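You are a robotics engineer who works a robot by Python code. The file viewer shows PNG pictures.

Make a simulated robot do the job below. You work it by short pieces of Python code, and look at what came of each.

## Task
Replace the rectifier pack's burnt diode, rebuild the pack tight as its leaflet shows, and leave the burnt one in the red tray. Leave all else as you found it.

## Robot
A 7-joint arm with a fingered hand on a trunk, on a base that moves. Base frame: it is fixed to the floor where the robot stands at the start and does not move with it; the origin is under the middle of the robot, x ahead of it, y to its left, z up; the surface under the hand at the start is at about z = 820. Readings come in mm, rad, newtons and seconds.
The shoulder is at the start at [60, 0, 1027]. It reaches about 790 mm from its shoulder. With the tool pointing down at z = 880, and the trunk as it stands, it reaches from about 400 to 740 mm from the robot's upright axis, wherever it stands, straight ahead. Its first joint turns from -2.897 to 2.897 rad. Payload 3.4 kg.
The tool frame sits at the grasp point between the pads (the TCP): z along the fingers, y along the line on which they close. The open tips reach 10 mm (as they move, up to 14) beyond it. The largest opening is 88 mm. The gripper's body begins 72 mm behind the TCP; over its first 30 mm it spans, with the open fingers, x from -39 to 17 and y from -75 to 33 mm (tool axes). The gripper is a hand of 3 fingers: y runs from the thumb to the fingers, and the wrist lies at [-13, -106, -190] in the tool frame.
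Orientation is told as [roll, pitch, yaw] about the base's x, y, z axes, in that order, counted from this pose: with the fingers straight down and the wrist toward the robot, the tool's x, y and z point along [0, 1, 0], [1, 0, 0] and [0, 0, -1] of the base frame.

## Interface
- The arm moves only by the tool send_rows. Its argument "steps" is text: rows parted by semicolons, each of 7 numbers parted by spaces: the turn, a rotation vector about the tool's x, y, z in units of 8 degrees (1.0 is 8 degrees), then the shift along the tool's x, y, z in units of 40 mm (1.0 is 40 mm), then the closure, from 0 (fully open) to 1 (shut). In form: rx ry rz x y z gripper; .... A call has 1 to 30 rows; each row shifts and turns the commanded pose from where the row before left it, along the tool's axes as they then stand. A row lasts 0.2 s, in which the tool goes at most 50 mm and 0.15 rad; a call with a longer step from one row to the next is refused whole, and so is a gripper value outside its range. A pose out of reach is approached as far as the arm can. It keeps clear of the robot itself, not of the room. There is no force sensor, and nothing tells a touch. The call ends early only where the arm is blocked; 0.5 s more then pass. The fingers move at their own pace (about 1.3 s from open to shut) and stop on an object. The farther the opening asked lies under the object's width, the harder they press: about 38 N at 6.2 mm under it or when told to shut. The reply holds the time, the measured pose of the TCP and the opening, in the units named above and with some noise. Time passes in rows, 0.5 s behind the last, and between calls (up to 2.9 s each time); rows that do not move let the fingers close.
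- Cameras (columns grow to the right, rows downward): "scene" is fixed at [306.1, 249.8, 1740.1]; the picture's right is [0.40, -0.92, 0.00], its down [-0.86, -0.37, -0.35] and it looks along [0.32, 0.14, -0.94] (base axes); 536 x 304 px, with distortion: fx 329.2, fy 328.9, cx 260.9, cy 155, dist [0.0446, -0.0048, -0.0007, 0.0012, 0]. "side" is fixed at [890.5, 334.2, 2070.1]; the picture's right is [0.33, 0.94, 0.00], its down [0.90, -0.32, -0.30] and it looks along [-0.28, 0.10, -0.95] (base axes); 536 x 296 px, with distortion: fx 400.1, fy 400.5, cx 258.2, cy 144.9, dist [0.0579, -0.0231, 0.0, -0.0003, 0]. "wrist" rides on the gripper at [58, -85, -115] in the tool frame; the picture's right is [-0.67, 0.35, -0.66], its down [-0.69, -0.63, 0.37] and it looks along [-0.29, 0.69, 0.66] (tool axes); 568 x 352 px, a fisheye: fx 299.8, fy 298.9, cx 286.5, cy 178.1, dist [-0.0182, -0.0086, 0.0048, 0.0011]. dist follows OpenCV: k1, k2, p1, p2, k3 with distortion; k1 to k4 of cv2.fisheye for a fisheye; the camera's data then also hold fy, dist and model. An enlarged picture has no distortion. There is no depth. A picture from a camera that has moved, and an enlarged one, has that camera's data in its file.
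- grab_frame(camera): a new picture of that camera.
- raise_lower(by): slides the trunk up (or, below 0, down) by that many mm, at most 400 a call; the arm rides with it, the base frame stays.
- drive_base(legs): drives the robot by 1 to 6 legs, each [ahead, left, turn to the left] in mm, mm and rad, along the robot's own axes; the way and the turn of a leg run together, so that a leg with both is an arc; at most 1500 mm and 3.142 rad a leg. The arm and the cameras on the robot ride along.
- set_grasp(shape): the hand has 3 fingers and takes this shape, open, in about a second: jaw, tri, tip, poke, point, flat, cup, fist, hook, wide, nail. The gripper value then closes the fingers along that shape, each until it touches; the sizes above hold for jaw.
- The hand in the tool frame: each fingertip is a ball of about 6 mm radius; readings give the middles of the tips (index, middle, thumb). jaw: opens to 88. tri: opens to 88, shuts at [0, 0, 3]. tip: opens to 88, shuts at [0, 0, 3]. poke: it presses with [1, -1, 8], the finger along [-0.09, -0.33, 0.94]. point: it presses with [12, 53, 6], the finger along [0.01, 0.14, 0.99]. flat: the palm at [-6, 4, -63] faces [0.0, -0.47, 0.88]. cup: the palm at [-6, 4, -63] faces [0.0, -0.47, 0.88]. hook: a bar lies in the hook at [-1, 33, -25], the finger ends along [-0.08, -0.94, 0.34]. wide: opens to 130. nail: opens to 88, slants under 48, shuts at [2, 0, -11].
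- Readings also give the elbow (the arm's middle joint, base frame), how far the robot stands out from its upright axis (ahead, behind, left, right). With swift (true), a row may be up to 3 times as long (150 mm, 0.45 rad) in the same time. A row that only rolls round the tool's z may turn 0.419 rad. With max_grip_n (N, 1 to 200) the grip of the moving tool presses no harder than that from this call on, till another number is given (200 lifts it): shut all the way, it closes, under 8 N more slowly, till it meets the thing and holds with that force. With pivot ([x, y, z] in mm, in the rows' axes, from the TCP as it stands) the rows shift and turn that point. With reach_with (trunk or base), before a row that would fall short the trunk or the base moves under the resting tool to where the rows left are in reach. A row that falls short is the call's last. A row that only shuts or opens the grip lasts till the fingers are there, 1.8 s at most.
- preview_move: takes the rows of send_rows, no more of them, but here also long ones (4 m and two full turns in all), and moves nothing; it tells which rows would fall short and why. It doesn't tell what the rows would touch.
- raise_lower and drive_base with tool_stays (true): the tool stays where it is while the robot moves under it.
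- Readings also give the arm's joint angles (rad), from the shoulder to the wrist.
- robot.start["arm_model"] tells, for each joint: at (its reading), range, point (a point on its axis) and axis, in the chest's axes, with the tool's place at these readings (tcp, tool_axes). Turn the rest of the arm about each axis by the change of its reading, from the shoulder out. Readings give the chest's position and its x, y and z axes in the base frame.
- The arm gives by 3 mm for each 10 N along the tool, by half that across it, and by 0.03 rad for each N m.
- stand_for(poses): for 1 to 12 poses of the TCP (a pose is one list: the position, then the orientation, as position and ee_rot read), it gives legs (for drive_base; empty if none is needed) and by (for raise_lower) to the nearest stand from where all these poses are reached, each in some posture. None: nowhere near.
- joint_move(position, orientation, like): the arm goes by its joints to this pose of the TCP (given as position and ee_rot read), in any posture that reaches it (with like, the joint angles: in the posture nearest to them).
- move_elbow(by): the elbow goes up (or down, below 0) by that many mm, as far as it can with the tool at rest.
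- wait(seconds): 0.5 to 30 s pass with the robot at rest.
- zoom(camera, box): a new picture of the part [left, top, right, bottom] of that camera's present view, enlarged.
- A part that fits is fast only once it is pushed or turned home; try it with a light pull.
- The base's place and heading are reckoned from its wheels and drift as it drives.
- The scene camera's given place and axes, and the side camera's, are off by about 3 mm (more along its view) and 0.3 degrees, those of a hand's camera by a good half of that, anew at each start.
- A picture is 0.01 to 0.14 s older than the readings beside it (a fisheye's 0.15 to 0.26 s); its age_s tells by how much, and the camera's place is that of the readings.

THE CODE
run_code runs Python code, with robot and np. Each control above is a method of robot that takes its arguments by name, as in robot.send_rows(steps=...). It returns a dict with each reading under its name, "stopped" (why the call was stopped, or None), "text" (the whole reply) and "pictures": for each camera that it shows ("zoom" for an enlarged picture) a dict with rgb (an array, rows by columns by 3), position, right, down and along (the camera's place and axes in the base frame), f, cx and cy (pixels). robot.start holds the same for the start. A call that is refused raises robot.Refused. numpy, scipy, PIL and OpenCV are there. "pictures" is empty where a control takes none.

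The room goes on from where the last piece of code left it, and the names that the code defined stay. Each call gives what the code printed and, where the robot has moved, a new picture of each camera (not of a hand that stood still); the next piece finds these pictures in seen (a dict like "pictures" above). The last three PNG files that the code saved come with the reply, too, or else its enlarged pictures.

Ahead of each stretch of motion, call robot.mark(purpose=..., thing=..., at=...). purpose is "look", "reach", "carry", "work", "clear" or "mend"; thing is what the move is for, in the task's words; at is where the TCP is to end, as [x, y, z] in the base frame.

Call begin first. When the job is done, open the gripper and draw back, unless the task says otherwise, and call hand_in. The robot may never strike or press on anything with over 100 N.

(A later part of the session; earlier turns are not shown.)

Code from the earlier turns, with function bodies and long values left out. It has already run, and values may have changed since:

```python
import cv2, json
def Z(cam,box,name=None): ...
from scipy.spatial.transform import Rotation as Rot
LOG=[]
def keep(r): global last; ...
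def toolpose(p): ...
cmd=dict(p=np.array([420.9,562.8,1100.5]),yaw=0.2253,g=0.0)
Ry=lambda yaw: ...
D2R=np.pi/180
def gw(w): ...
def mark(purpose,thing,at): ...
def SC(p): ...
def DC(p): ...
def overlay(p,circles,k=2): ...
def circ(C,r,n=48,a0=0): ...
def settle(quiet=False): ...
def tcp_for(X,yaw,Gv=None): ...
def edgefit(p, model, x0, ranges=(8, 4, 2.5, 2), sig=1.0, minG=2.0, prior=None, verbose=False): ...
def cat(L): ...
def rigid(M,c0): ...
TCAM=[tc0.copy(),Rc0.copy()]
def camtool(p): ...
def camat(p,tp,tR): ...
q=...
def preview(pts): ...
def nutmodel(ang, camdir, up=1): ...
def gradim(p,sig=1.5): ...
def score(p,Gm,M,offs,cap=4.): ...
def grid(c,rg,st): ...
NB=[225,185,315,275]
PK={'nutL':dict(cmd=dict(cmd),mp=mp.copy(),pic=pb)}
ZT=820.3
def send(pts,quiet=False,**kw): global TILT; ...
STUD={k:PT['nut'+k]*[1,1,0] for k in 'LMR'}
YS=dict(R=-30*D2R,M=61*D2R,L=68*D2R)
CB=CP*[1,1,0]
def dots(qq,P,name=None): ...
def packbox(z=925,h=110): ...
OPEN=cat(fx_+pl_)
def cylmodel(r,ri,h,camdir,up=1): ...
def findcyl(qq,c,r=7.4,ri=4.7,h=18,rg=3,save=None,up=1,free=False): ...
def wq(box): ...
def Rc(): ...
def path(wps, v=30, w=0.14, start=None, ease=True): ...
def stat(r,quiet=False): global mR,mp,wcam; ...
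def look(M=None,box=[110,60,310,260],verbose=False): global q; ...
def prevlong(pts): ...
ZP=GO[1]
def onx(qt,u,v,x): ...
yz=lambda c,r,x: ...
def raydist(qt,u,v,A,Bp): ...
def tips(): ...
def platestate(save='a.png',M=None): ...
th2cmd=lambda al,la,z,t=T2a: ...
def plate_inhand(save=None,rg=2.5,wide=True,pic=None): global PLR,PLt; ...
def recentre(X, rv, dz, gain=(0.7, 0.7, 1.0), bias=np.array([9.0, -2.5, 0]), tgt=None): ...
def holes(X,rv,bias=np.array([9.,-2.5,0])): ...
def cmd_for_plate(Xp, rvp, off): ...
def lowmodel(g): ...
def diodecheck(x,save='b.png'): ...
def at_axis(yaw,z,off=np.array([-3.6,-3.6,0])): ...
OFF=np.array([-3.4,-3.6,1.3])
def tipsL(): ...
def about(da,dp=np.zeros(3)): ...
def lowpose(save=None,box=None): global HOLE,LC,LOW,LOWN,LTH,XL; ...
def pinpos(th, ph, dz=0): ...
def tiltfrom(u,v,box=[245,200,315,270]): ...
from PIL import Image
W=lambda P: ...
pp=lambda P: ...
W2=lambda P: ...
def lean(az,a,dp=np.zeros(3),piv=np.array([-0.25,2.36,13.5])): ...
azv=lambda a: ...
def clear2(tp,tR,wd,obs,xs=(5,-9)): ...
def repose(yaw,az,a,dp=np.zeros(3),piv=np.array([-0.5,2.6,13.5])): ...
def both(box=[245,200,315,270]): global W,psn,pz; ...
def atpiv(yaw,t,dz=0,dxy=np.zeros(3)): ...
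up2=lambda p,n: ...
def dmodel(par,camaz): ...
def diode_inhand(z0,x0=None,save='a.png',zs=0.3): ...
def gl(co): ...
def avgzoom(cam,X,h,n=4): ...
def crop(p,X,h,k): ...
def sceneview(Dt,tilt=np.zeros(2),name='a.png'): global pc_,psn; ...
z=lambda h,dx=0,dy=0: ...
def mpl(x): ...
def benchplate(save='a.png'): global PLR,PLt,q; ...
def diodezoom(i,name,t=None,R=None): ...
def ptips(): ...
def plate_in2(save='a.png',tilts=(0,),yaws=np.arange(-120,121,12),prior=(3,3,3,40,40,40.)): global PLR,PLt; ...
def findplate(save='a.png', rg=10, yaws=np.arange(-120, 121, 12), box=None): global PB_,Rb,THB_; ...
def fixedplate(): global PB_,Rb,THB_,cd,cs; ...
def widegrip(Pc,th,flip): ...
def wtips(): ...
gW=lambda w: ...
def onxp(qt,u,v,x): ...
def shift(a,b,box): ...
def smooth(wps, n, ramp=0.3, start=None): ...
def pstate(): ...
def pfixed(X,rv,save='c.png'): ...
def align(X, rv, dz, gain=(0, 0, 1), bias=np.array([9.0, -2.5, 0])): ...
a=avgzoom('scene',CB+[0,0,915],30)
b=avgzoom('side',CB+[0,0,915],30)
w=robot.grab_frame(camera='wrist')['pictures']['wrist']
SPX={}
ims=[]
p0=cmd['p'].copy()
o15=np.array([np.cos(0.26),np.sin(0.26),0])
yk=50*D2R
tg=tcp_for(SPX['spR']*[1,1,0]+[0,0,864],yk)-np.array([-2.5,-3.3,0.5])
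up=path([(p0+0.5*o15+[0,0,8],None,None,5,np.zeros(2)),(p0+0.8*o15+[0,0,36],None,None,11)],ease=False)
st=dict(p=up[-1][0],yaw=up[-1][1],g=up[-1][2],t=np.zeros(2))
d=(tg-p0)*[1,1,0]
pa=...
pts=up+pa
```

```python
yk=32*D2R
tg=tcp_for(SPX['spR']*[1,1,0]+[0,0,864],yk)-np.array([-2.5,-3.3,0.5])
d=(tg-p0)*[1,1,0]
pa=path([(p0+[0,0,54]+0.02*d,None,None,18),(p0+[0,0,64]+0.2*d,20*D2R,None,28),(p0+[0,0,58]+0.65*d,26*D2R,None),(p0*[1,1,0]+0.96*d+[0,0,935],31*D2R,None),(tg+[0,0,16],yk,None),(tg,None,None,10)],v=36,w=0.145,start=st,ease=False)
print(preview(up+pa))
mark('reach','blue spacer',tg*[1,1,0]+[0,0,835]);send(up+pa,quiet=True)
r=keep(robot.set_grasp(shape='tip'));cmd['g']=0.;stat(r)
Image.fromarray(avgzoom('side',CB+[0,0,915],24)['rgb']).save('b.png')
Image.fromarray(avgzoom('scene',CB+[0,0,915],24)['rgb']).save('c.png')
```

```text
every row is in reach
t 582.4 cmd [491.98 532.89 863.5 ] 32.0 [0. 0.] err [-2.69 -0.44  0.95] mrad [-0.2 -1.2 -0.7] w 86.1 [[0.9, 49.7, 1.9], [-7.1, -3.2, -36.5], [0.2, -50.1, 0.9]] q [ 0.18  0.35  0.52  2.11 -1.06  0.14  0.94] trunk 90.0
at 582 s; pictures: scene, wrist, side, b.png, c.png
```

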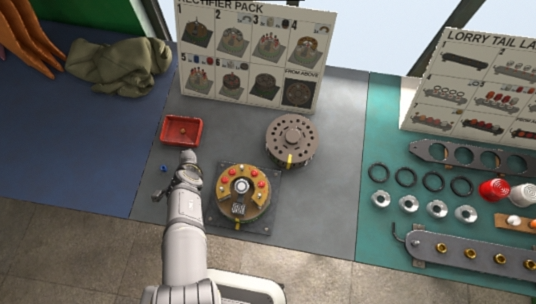

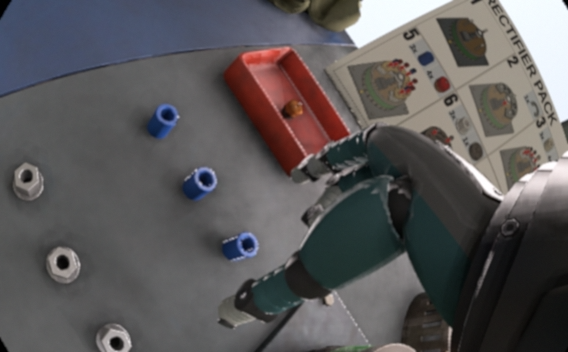

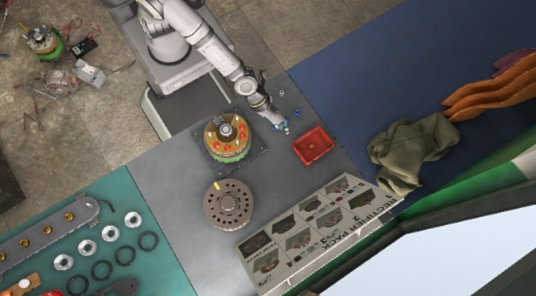

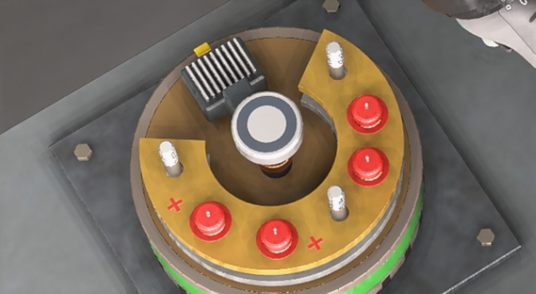

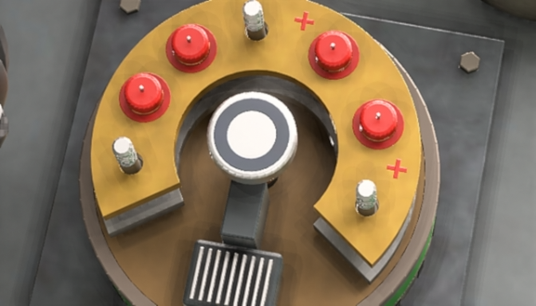

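```python
x=pfixed(CB+[0,0,ZP],np.array([9,-2.5,0.]))
def nutfix(k,X0):
    cs=SC(avgzoom('scene',X0,14));cd=DC(avgzoom('side',X0,14));out=[]
    for qq in (cs,cd):
        Gm=gradim(qq);camdir=np.arctan2(qq['position'][1]-X0[1],qq['position'][0]-X0[0]);best=(-1,);offs=grid(X0,5,0.25)
        for a in np.arange(0,60,4)*D2R:
            s=score(qq,Gm,nutmodel(a,camdir,1),offs);i=s.argmax()
            if s[i]>best[0]:best=(s[i],a,offs[i])
        def m(x):
            P,T=nutmodel(x[2],camdir,1);return P+[x[0],x[1],X0[2]],T
        x,n=edgefit(qq,m,[*best[2][:2],best[1]],ranges=(3,2));out.append((x,round(best[0],2),overlay(qq,[circ([x[0],x[1],X0[2]],7.1,6,x[2]),circ([x[0],x[1],X0[2]],3.8)],1)[:290,120:420]))
        print(k,x[:2],'flat normal',round((x[2]/D2R+30)%60,1),out[-1][1])
    return out
NF={k:nutfix(k,PK[k]['cmd']['p']*[1,1,0]+[-2,-2,ZT+11.4]) for k in ['nutL','nutM','nutR']}
Image.fromarray(np.hstack([np.vstack([o[2] for o in NF[k]]) for k in NF])).save('a.png')
def benchlook(items,box=None,save=None):
    # true tool position from parked things (orientation from readings)
    global q
    pw=Z('wrist',box or [140,90,320,290]);tp,tR=toolpose(pw);tR=Rc()@np.eye(3) if False else tR
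    L=[]
    for X in items:
        cd_=np.arctan2(pw['position'][1]-X[1],pw['position'][0]-X[0]);P,T=cylmodel(7.4,4.7,18,cd_,1);L.append((P+X,T))
    M=cat(L);qq=camat(pw,tp,tR);Gm=gradim(pw,2.0);offs=grid([0,0,0],4.5,0.3);s=score(qq,Gm,M,offs,cap=3);tp=tp-offs[s.argmax()]
    qq=camat(pw,tp,tR);x,n=edgefit(qq,rigid(M,tp),np.zeros(6),prior=np.array([2,2,1.5,3,3,4.]),ranges=(5,3,2,2))
    R=Rot.from_rotvec(x[3:6]/1000).as_matrix();q=camat(pw,tp-R.T@x[:3],R.T@tR);q['ninl']=n
    print('true-cmd',q['tp']-cmd['p'],'mrad',np.round(Rot.from_matrix(q['tR']@Rc().T).as_rotvec()*1000,1),'n',n,'/',len(M[0]))
    if save:dots(q,M[0],save)
benchlook(list(SPX.values()),save='b.png')
```

```text
fixed [ 0.68 -0.02 -0.2 ] [ -1.37 -10.96  -1.69]
L hole-stud [0.8  0.02] rise -0.5
M hole-stud [ 0.75 -0.1 ] rise 0.3
R hole-stud [ 0.64 -0.02] rise -0.2
nutL [401.48 501.54] flat normal 1.9 0.69
nutL [394.29 508.73] flat normal 35.3 1.26
nutM [386.28 555.64] flat normal 56.4 0.74
nutM [389.11 552.24] flat normal 58.9 2.23
nutR [380.31 600.64] flat normal 19.3 1.33
nutR [380.36 596.35] flat normal 58.4 3.96
true-cmd [-3.91 -1.72  2.05] mrad [-15.8  11.2  -9.6] n 174 / 240
at 582 s; pictures: c.png, a.png, b.png
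```

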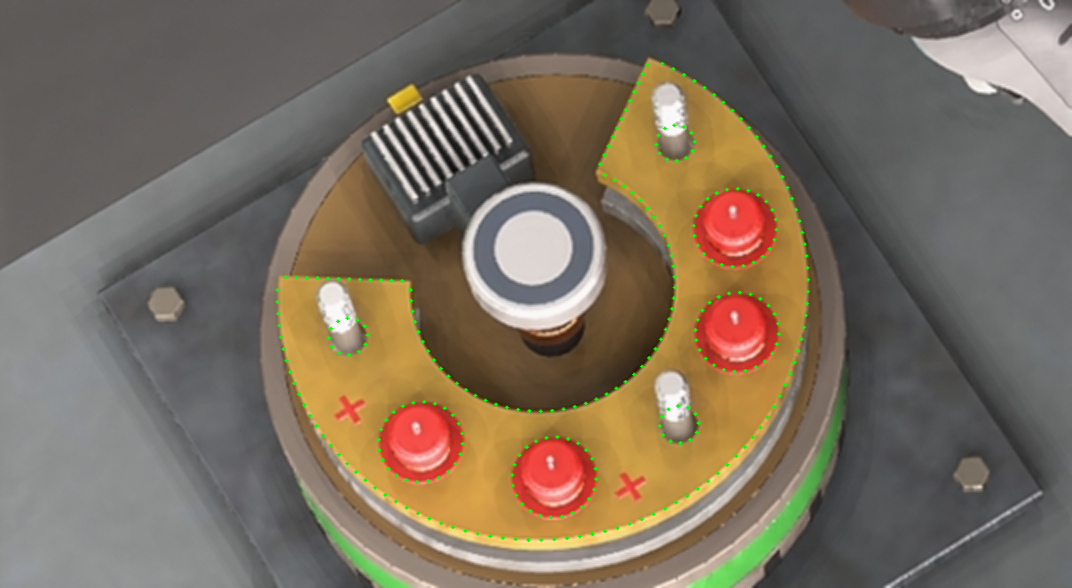

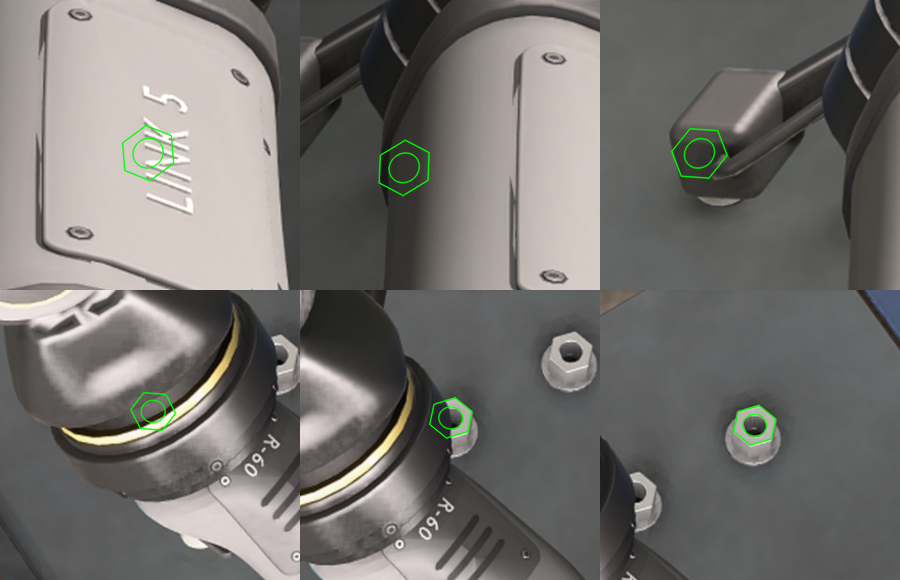

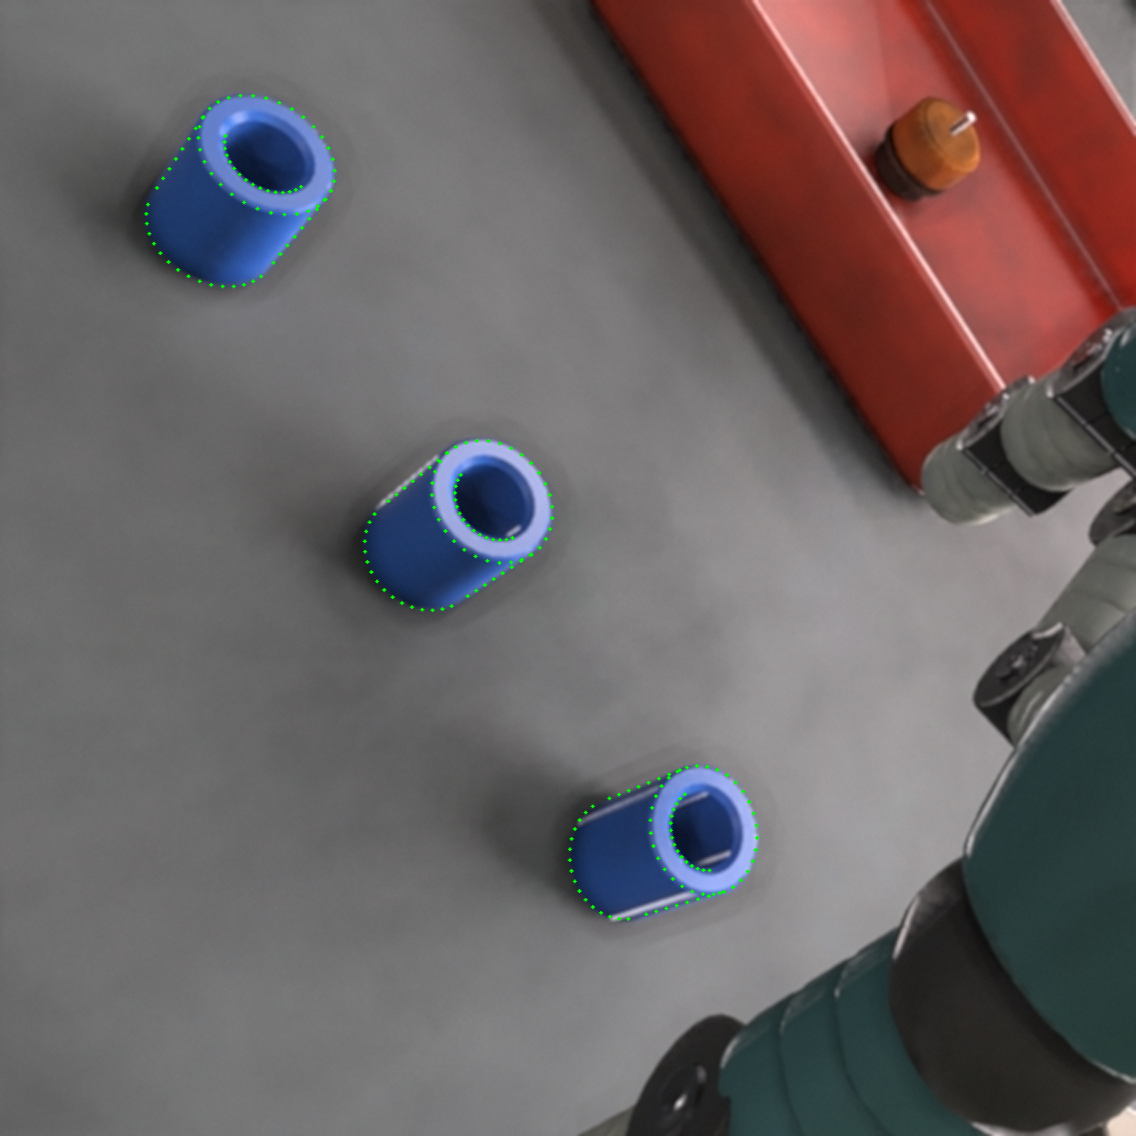

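```python
X=SPX['spR'];print(q['tR'].T@(X-q['tp']))
pw=Z('wrist',[195,200,285,290]);qq=camtool(pw)
for dz in (-1,0,1,2):
    zt=cmd['p'][2]+dz-838.3
    Xt,s=findcyl(qq,[0,0,zt],up=-1,rg=4);print(dz,Xt,s)
print([ (np.round(l['mp']-l['cmd']['p'],1)) for l in LOG[-3:] if 'mp' in l])
E=[];RR=[]
for _ in range(8):
    w=robot.grab_frame(camera='wrist')['pictures']['wrist'];a,b=toolpose(w);E.append(a-cmd['p']);RR.append(Rot.from_matrix(b@Rc().T).as_rotvec()*1000)
print(np.mean(E,0),np.std(E,0),np.mean(RR,0),np.std(RR,0))
```

```text
[-1.67  1.17 27.24]
-1 [-0.32 -0.74 24.2 ] 3.54
0 [-0.72 -0.16 25.2 ] 3.56
1 [-1.12  0.44 26.2 ] 3.72
2 [-1.53  1.04 27.2 ] 3.8
[array([ 0.5, -1.4, -1.3]), array([-2.8, -0.5,  0.6]), array([-2.7, -0.4,  0.9])]
[-2.69 -0.44  0.95] [0. 0. 0.] [-0.16 -1.19 -0.73] [0. 0. 0.]
at 582 s; pictures: 1658_zoom.png
```

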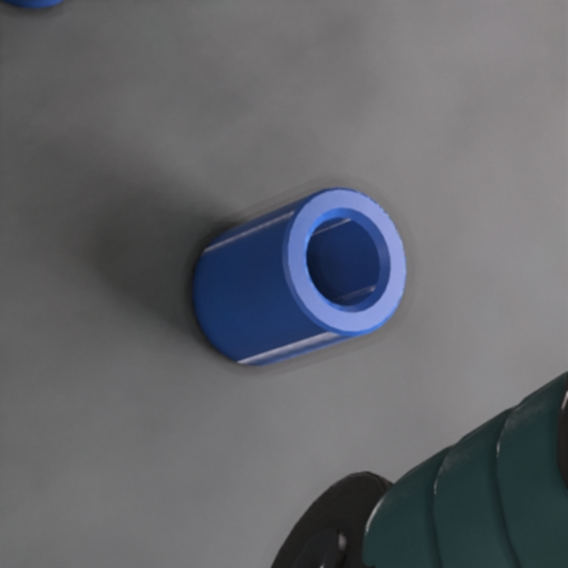

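```python
PC=np.array([0.4,0.7,0])
def down_pinch(Xt,ztool,g,force,thing,wopen=None,v=7,zfix=None):
    # Xt: the part's top centre in the tool frame
    y=cmd['yaw'];p0=cmd['p'].copy();d=Ry(y)@(np.array(Xt)-PC-[0,0,ztool]);tg=p0+d
    if zfix is not None: tg[2]=zfix
    go=cmd['g'] if wopen is None else gw(wopen)
    mid=tg+[0,0,(p0[2]-tg[2])*0.55]
    pts=[(p,yy,go,t) for p,yy,_,t in path([(mid,None,None,v),(tg,None,None,v)])]
    mark('reach',thing,tg)
    send(pts+[(tg,y,go),(tg,y,g)],quiet=True,max_grip_n=force);settle()
down_pinch([-1.35,0.85,26.7],-3.5,gw(11.5),4,'blue spacer',wopen=27)
pw=Z('wrist',NB);Xt,s=findcyl(camtool(pw),[0.4,0.7,-3.5],up=-1,rg=3,save='a.png');print(Xt,s)
```

```text
t 586.2 cmd [493.04 531.48 833.3 ] 32.0 [0. 0.] err [-2.66 -3.37 -0.14] mrad [-0.9 -1.2 -2.2] w 13.7 [[1.5, 10.5, 3.3], [-7.8, -3.4, -43.5], [0.4, -13.0, 2.5]] q [-0.39  0.39 -0.1   2.12 -1.29 -0.06  1.28] trunk 90.0
[ 1.51  0.82 -3.5 ] 2.97
at 586 s; pictures: scene, wrist, side, a.png
```

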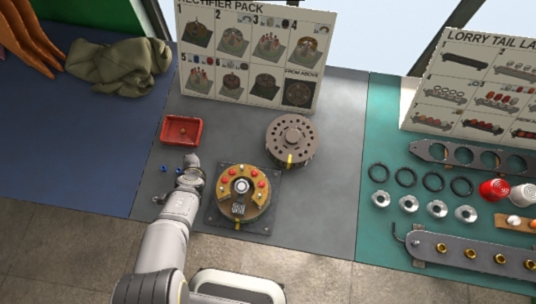

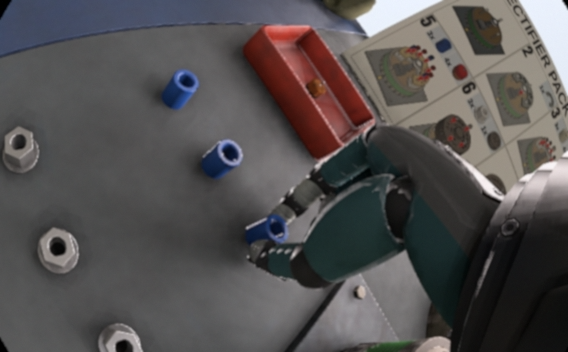

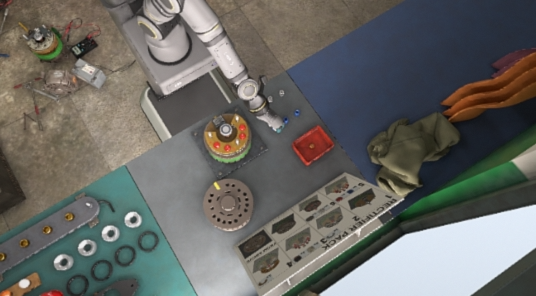

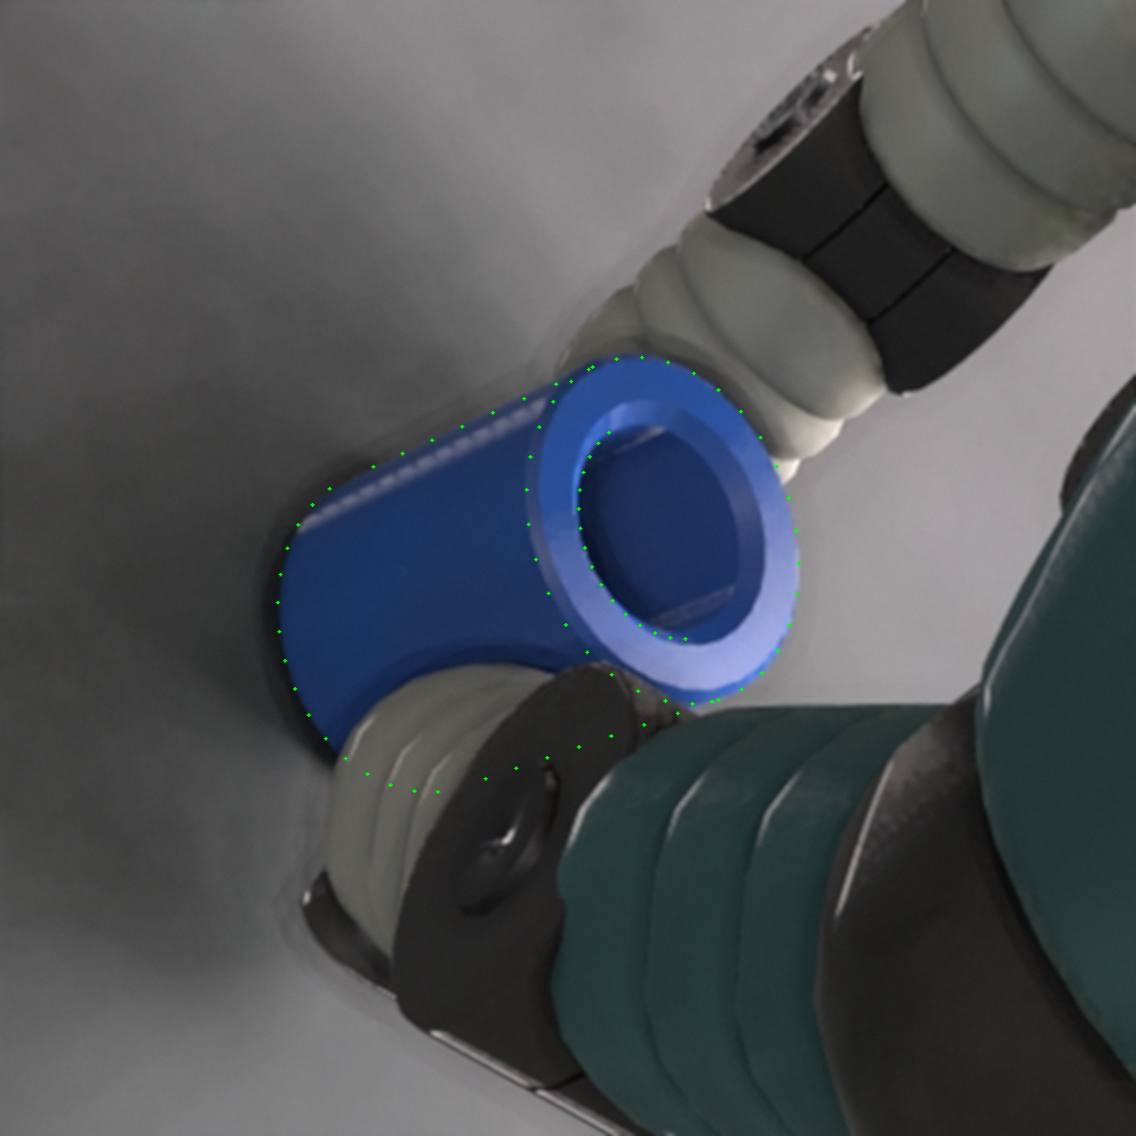

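```python
def carry_to_stud(k,Xt,ztop_part,yaw,thing,zend,off=OFF,zc=990,bow=None,n=None):
    # Xt: part's top centre in tool; ztop_part: wanted height of it at the hover
    tg=STUD[k]+[0,0,ztop_part]-Ry(yaw)@np.array(Xt)-off
    p0=cmd['p'].copy();y0=cmd['yaw'];d=(tg-p0)*[1,1,0];L=np.linalg.norm(d);b=np.zeros(3) if bow is None else np.array(bow,float);f=lambda s:y0+(yaw-y0)*s
    wps=[(p0+[0,0,8],None,None,6),(p0+[0,0,30],None,None,18),(p0*[1,1,0]+0.06*d+0.4*b+[0,0,935],f(0.22),None),(p0*[1,1,0]+0.3*d+b+[0,0,zc-6],f(0.5),None),(p0*[1,1,0]+0.62*d+0.7*b+[0,0,zc+2],f(0.8),None),(tg*[1,1,0]-d*8/L+[0,0,zc-6],yaw,None,28),(tg+[0,0,7],None,None,12),(tg,None,None,6)]
    pa=path(wps,v=38,w=0.145);print(len(pa),prevlong(pa))
    return pa,tg
pa,tg=carry_to_stud('M',Xt,970.0,YS['M'],'blue spacer',931)
mark('carry','blue spacer',tg*[1,1,0]+[0,0,931]);send(pa,quiet=True);settle()
look(M=OPEN,box=packbox())
def cylin(Xt0,save='a.png',h=18,r=7.4,ri=4.7):
    # full pose of the held spacer in the tool frame
    p=Z('wrist',NB);qq=camtool(p);X0,s=findcyl(qq,Xt0,up=-1,rg=3)
    cd_=np.arctan2(TCAM[0][1]-X0[1],TCAM[0][0]-X0[0]);M=cylmodel(r,ri,h,cd_,-1)
    def m(x):
        R=Rot.from_rotvec([x[3]/1000,x[4]/1000,0]).as_matrix();return M[0]@R.T+X0+x[:3],M[1]@R.T
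    x,n=edgefit(qq,m,np.zeros(5),ranges=(6,4,3,2),prior=np.array([1,1,0.15,30,30.]))
    R=Rot.from_rotvec([x[3]/1000,x[4]/1000,0]).as_matrix();T=X0+x[:3];Bt=T+R@[0,0,h]
    print('top',T,'bottom',Bt,'tilt',x[3:],n,s);dots(qq,m(x)[0],save);return T,Bt,R
T,Bt,Rs=cylin(Xt)
print('bottom - stud',q['tp']+q['tR']@Bt-STUD['M'],'top - stud',q['tp']+q['tR']@T-STUD['M'])
Image.fromarray(overlay(wq([205,180,315,290]),[circ(STUD['M']+[0,0,947.2],3.2),circ(STUD['M']+[0,0,940],3.8),circ(STUD['M']+[0,0,916.5],3.8)])).save('b.png')
```

```text
13 every row is in reach
t 589.9 cmd [533.37 396.11 965.2 ] 61.0 [0. 0.] err [-2.19 -2.82 -0.47] mrad [ 4.8 -0.8 -3.6] w 9.9 [[-0.5, 10.5, 4.5], [-7.8, -3.4, -43.5], [1.4, -13.0, 2.0]] q [ 1.34  0.94  1.58  1.84 -0.64  0.83 -0.52] trunk 90.0
true-cmd [-2.48 -3.43 -0.29] mrad [ 3.9 10.1  2.7] n 313
top [ 1.98  1.43 -2.18] bottom [ 1.3   0.97 15.8 ] tilt [ 25.85 -37.6 ] 50 2.43
bottom - stud [  1.02   0.26 949.12] top - stud [  0.83   0.92 967.11]
at 590 s; pictures: scene, wrist, side, a.png, b.png
```

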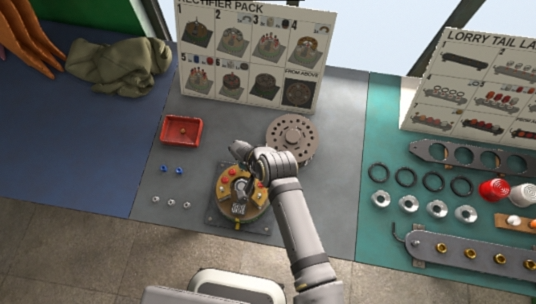

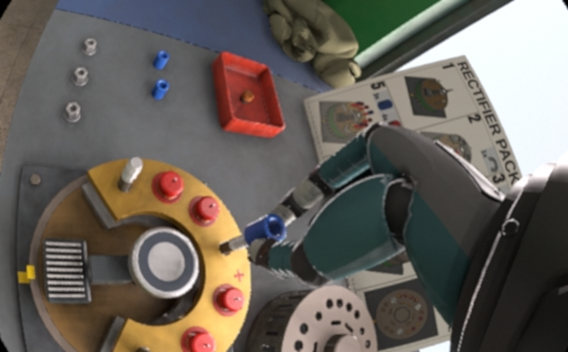

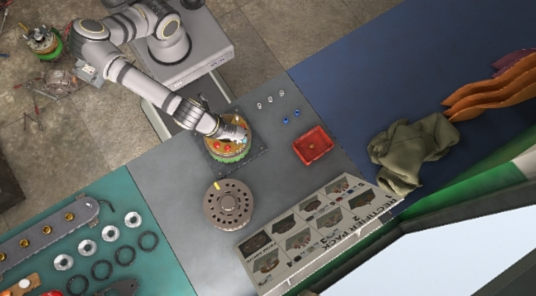

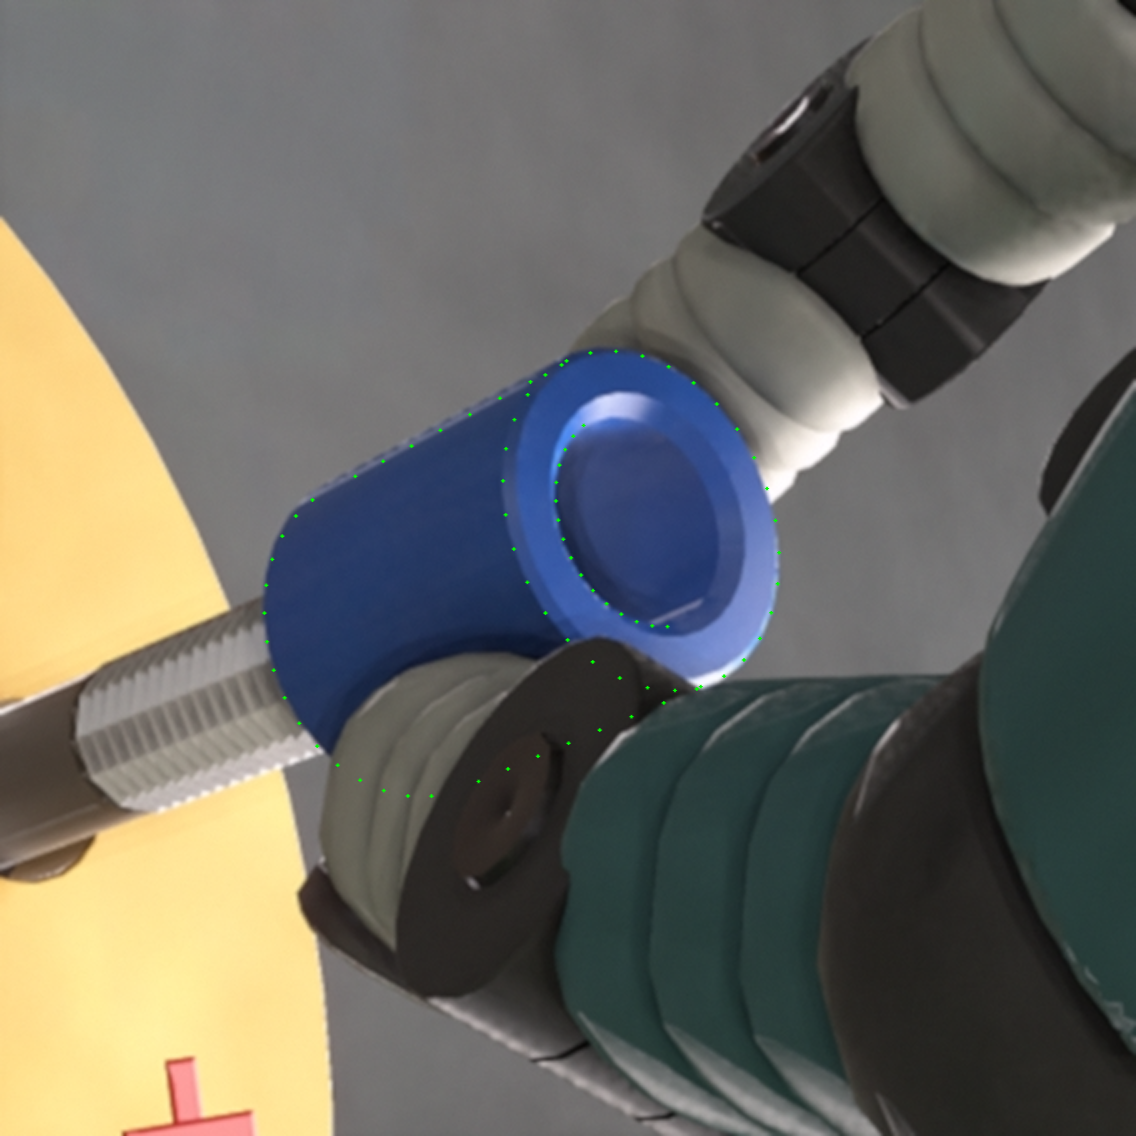

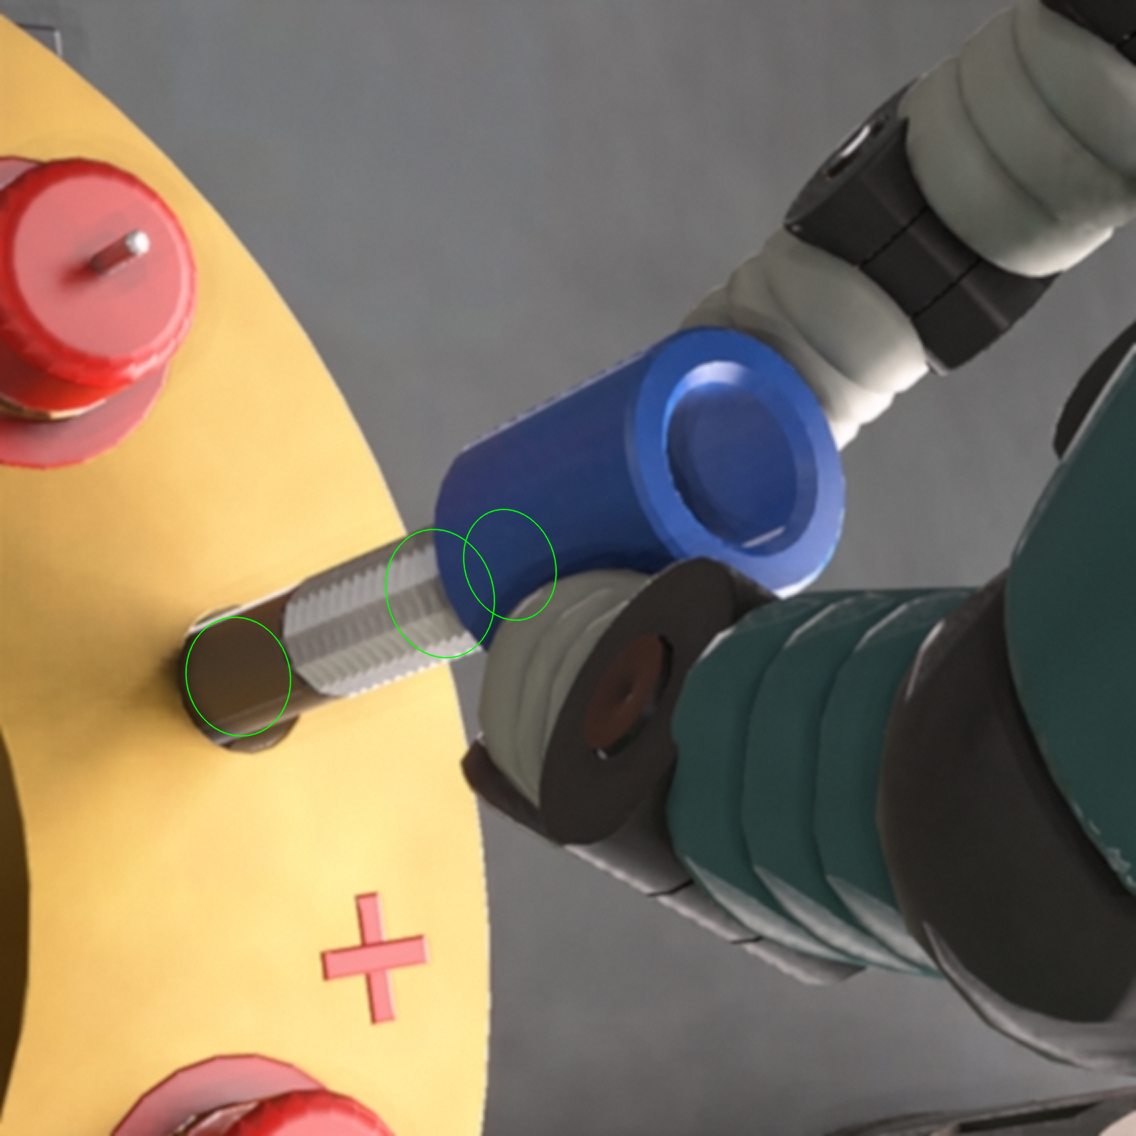

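```python
def slide_down(dxy,dz,thing,first=8):
    p0=cmd['p'].copy();d=np.r_[dxy,0];tg=p0+d+[0,0,-dz]
    mark('carry',thing,tg)
    send(path([(p0+d+[0,0,-1],None,None,2),(p0+d+[0,0,-first],None,None,3),(tg+[0,0,3],None,None,6),(tg,None,None,2.5)]),quiet=True);settle()
slide_down([-0.5,0],33.0,'blue spacer')
look(M=OPEN,box=packbox());T,Bt,Rs=cylin(T)
print('bottom - stud',q['tp']+q['tR']@Bt-STUD['M'],'top - stud',q['tp']+q['tR']@T-STUD['M'])
```

```text
t 592.6 cmd [532.87 396.11 932.2 ] 61.0 [0. 0.] err [-2.93 -2.9   1.82] mrad [ 3.3 -0.4 -1.6] w 8.6 [[0.5, 10.9, 4.4], [-6.2, -2.3, -41.1], [-1.1, -13.8, 2.6]] q [ 1.33  0.96  1.52  1.89 -0.68  0.75 -0.52] trunk 90.0
true-cmd [-3.5  -3.16  1.08] mrad [4.3 8.1 3.3] n 263
top [ 1.63  0.82 -2.17] bottom [ 1.4   1.24 15.83] tilt [-23.25 -12.99] 46 2.14
bottom - stud [ -0.42   0.82 917.47] top - stud [ -0.69   0.48 935.46]
at 593 s; pictures: scene, wrist, side, a.png
```

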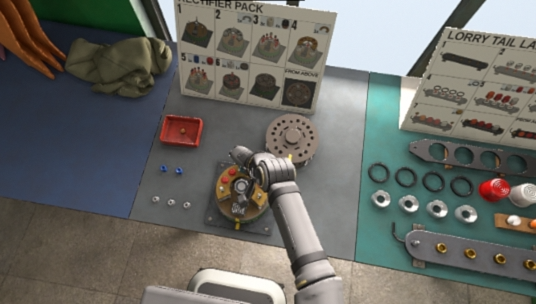

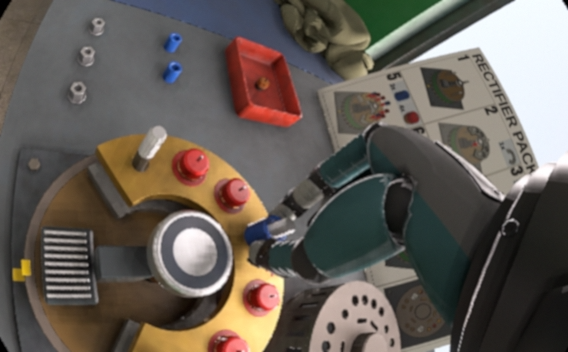

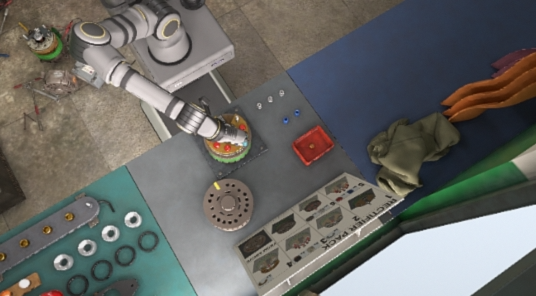

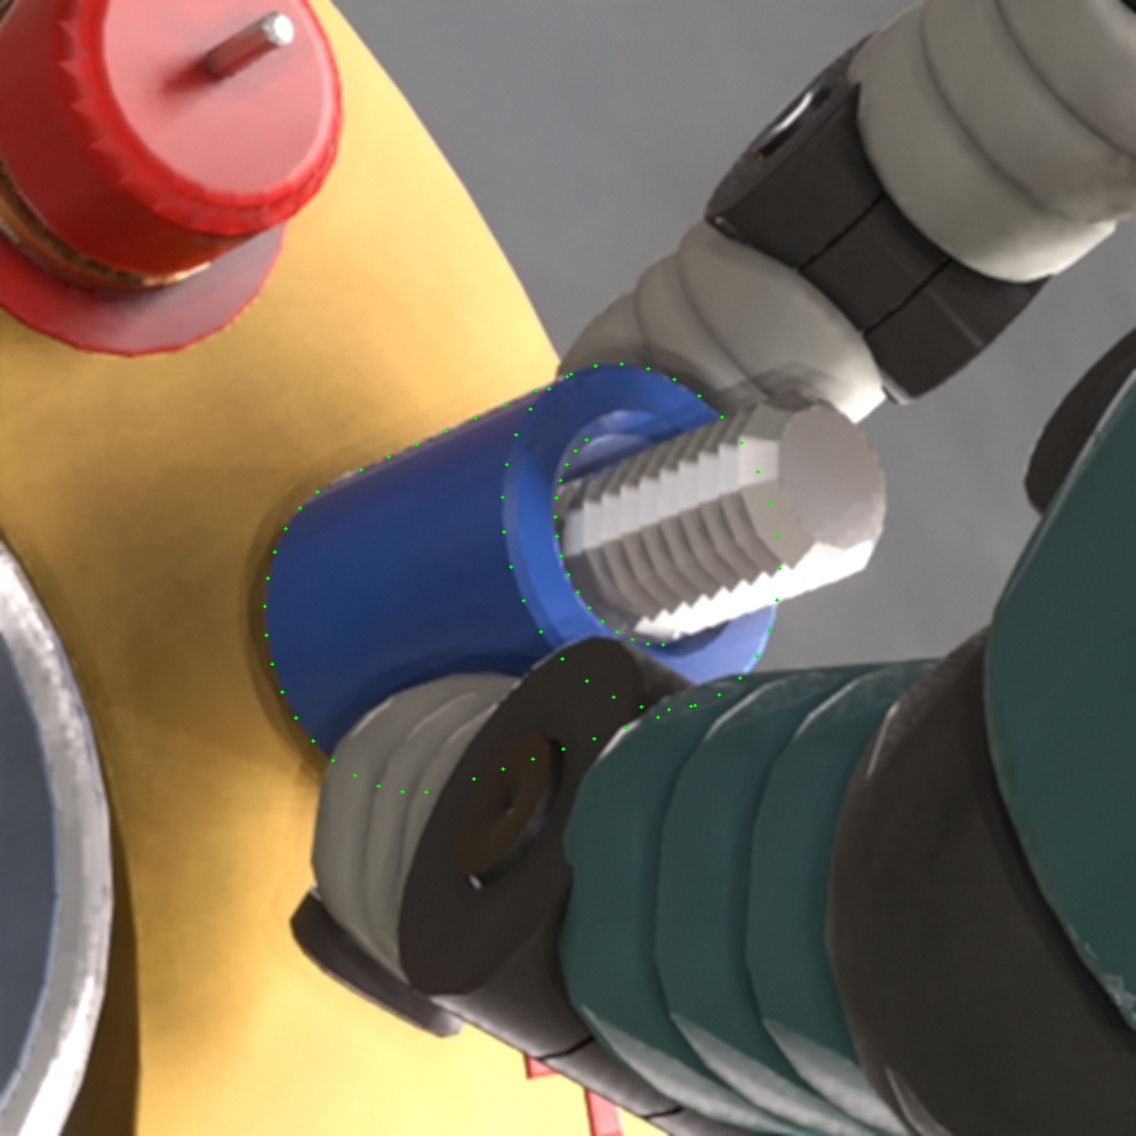

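```python
def release_and_go(X,zh,yk,thing,zend,wopen=27,wnext=None,off=np.array([-3.0,-2.8,1.0]),zc=978,lift=30,oldthing=None):
    p0=cmd['p'].copy();y0=cmd['yaw'];g=gw(wopen);f=lambda s:y0+(yk-y0)*s
    tg=tcp_for(np.array(X)*[1,1,0]+[0,0,zh],yk)-off;d=(tg-p0)*[1,1,0];L=np.linalg.norm(d)
    mark('clear',oldthing or thing,p0);send([(p0,y0,g)],quiet=True)
    gn=g if wnext is None else gw(wnext)
    pa=path([(p0+[0,0,lift],None,None,13),(p0*[1,1,0]+d*8/L+[0,0,zc-4],f(0.05),None,22),(p0*[1,1,0]+0.3*d+[0,0,zc],f(0.3),gn),(p0*[1,1,0]+0.66*d+[0,0,zc-10],f(0.62),None),(p0*[1,1,0]+0.96*d+[0,0,925],f(0.9),None),(tg+[0,0,14],yk,None),(tg,None,None,9)],v=38,w=0.145)
    print(len(pa),prevlong(pa))
    mark('reach',thing,tg*[1,1,0]+[0,0,zend]);send(pa,quiet=True);settle()
release_and_go(SPX['spM'],853,58*D2R,'blue spacer',833)
benchlook([SPX['spM'],SPX['spL']],box=[160,130,310,290],save='b.png');X=SPX['spM'];print(q['tR'].T@(X-q['tp']))
pw=Z('wrist',[195,190,295,290]);qq=camtool(pw)
for dz in (0,1,2):
    zt=cmd['p'][2]+dz-838.3
    Xt,s=findcyl(qq,[0,0,zt],up=-1,rg=4);print(dz,Xt,s)
```

```text
12 every row is in reach
t 597.5 cmd [481.77 575.87 852.  ] 58.0 [0. 0.] err [-2.56 -1.87  0.03] mrad [4.  1.7 0.1] w 25.9 [[0.1, 19.9, 3.7], [-6.9, -2.9, -40.2], [0.2, -21.0, 1.8]] q [ 0.54  0.68  0.97  1.98 -0.82  0.24  0.12] trunk 90.0
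true-cmd [-3.44 -3.03  2.09] mrad [-21.   14.8 -12.2] n 128 / 160
[-0.06  1.14 15.77]
0 [ 0.95 -0.16 13.7 ] 3.59
1 [ 0.47  0.47 14.7 ] 3.63
2 [ 0.01  1.2  15.7 ] 3.71
at 598 s; pictures: scene, wrist, side, b.png
```

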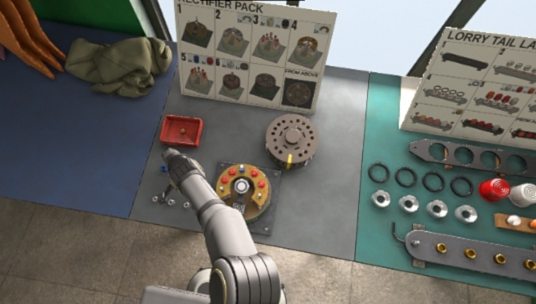

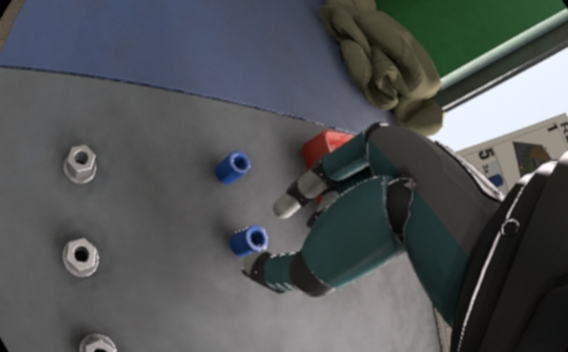

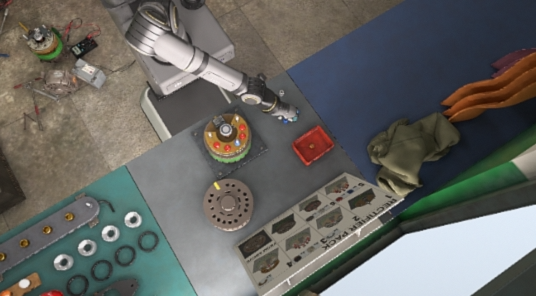

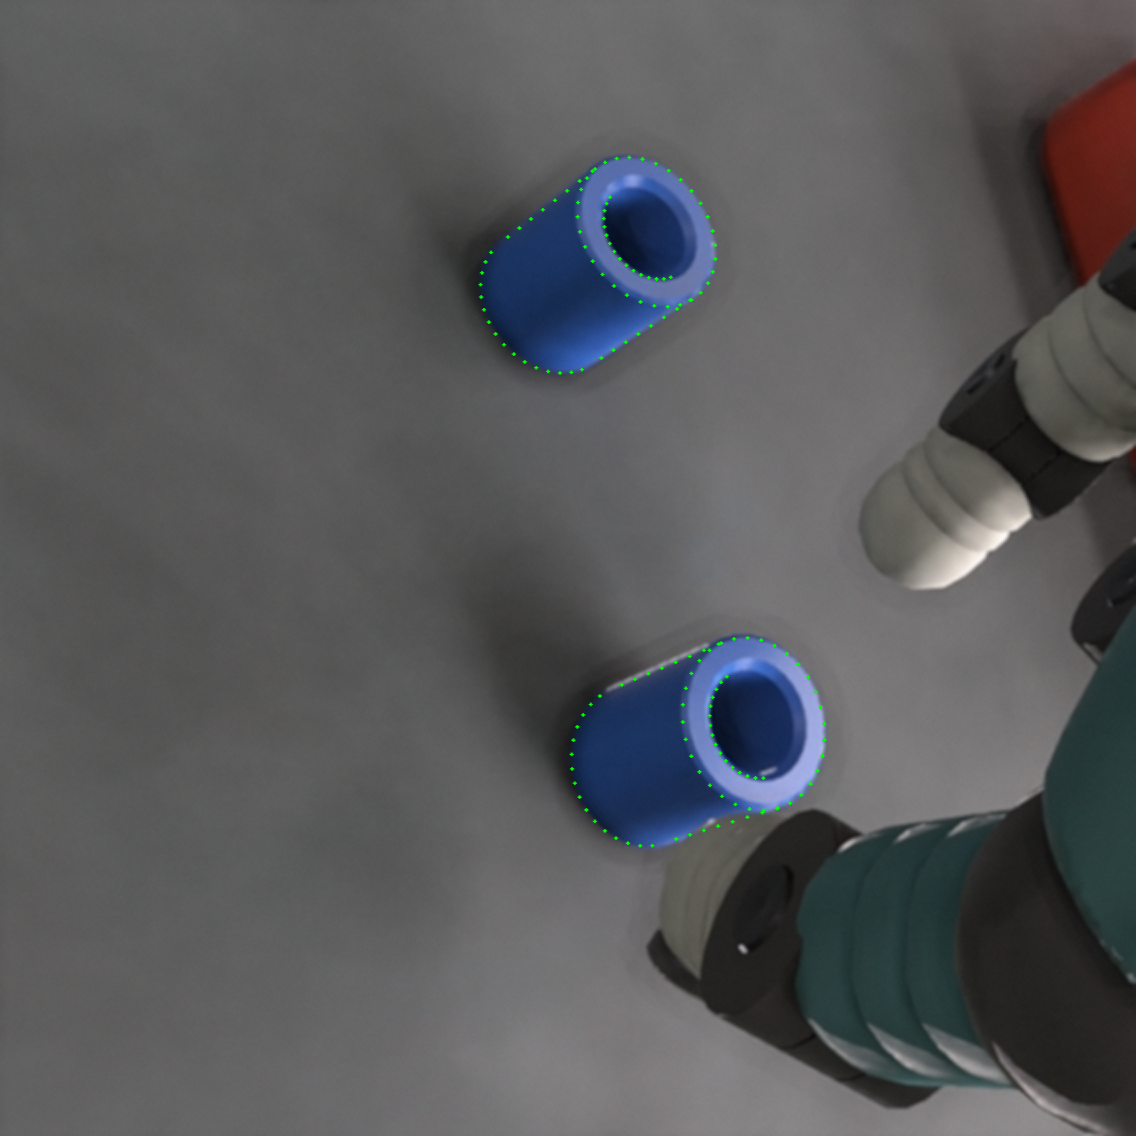

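```python
down_pinch([0.3,0.75,15.2],-3.5,gw(11.5),4,'blue spacer',v=7)
pw=Z('wrist',NB);Xt,s=findcyl(camtool(pw),[0.4,0.7,-3.0],up=-1,rg=3,save='c.png');print(Xt,s)
assert s>2.2 and np.abs(Xt[:2]-PC[:2]).max()<2.2
pa,tg=carry_to_stud('L',Xt+[0,0,0.6],970.0,YS['L'],'blue spacer',931,off=np.array([-3.0,-3.3,0.4]),zc=986)
mark('carry','blue spacer',tg*[1,1,0]+[0,0,931]);send(pa,quiet=True);settle()
look(M=OPEN,box=packbox());T,Bt,Rs=cylin(Xt)
print('bottom - stud',q['tp']+q['tR']@Bt-STUD['L'],'top - stud',q['tp']+q['tR']@T-STUD['L'])
Image.fromarray(overlay(wq([205,180,315,290]),[circ(STUD['L']+[0,0,947.2],2.6),circ(STUD['L']+[0,0,940],3.8),circ(STUD['L']+[0,0,916.5],3.8)])).save('b.png')
```

```text
t 600.6 cmd [481.88 575.86 833.3 ] 58.0 [0. 0.] err [-3.16 -1.09  1.2 ] mrad [2.9 2.7 2.1] w 12.8 [[-0.1, 10.3, 3.4], [-6.9, -2.7, -45.4], [0.2, -13.5, 2.1]] q [ 0.47  0.69  0.89  1.98 -0.85  0.18  0.15] trunk 90.0
[-0.24  0.1  -3.  ] 2.69
13 every row is in reach
t 604.3 cmd [461.2  420.05 967.2 ] 68.0 [0. 0.] err [-3.04 -2.75  1.39] mrad [-1.9 -0.9 -4.6] w 14.2 [[0.5, 9.4, 3.7], [-6.9, -2.7, -45.4], [1.3, -13.0, 2.1]] q [ 1.51  0.94  1.78  2.1  -0.64  0.82 -0.48] trunk 90.0
true-cmd [-3.74 -3.61  1.48] mrad [-0.6  7.5 -0.2] n 190
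top [ 0.22 -0.12 -2.99] bottom [ 0.13 -0.15 15.01] tilt [ 1.99 -5.04] 46 2.63
bottom - stud [ -1.28  -0.42 953.67] top - stud [ -1.22  -0.34 971.67]
at 604 s; pictures: scene, wrist, side, c.png, a.png, b.png
```

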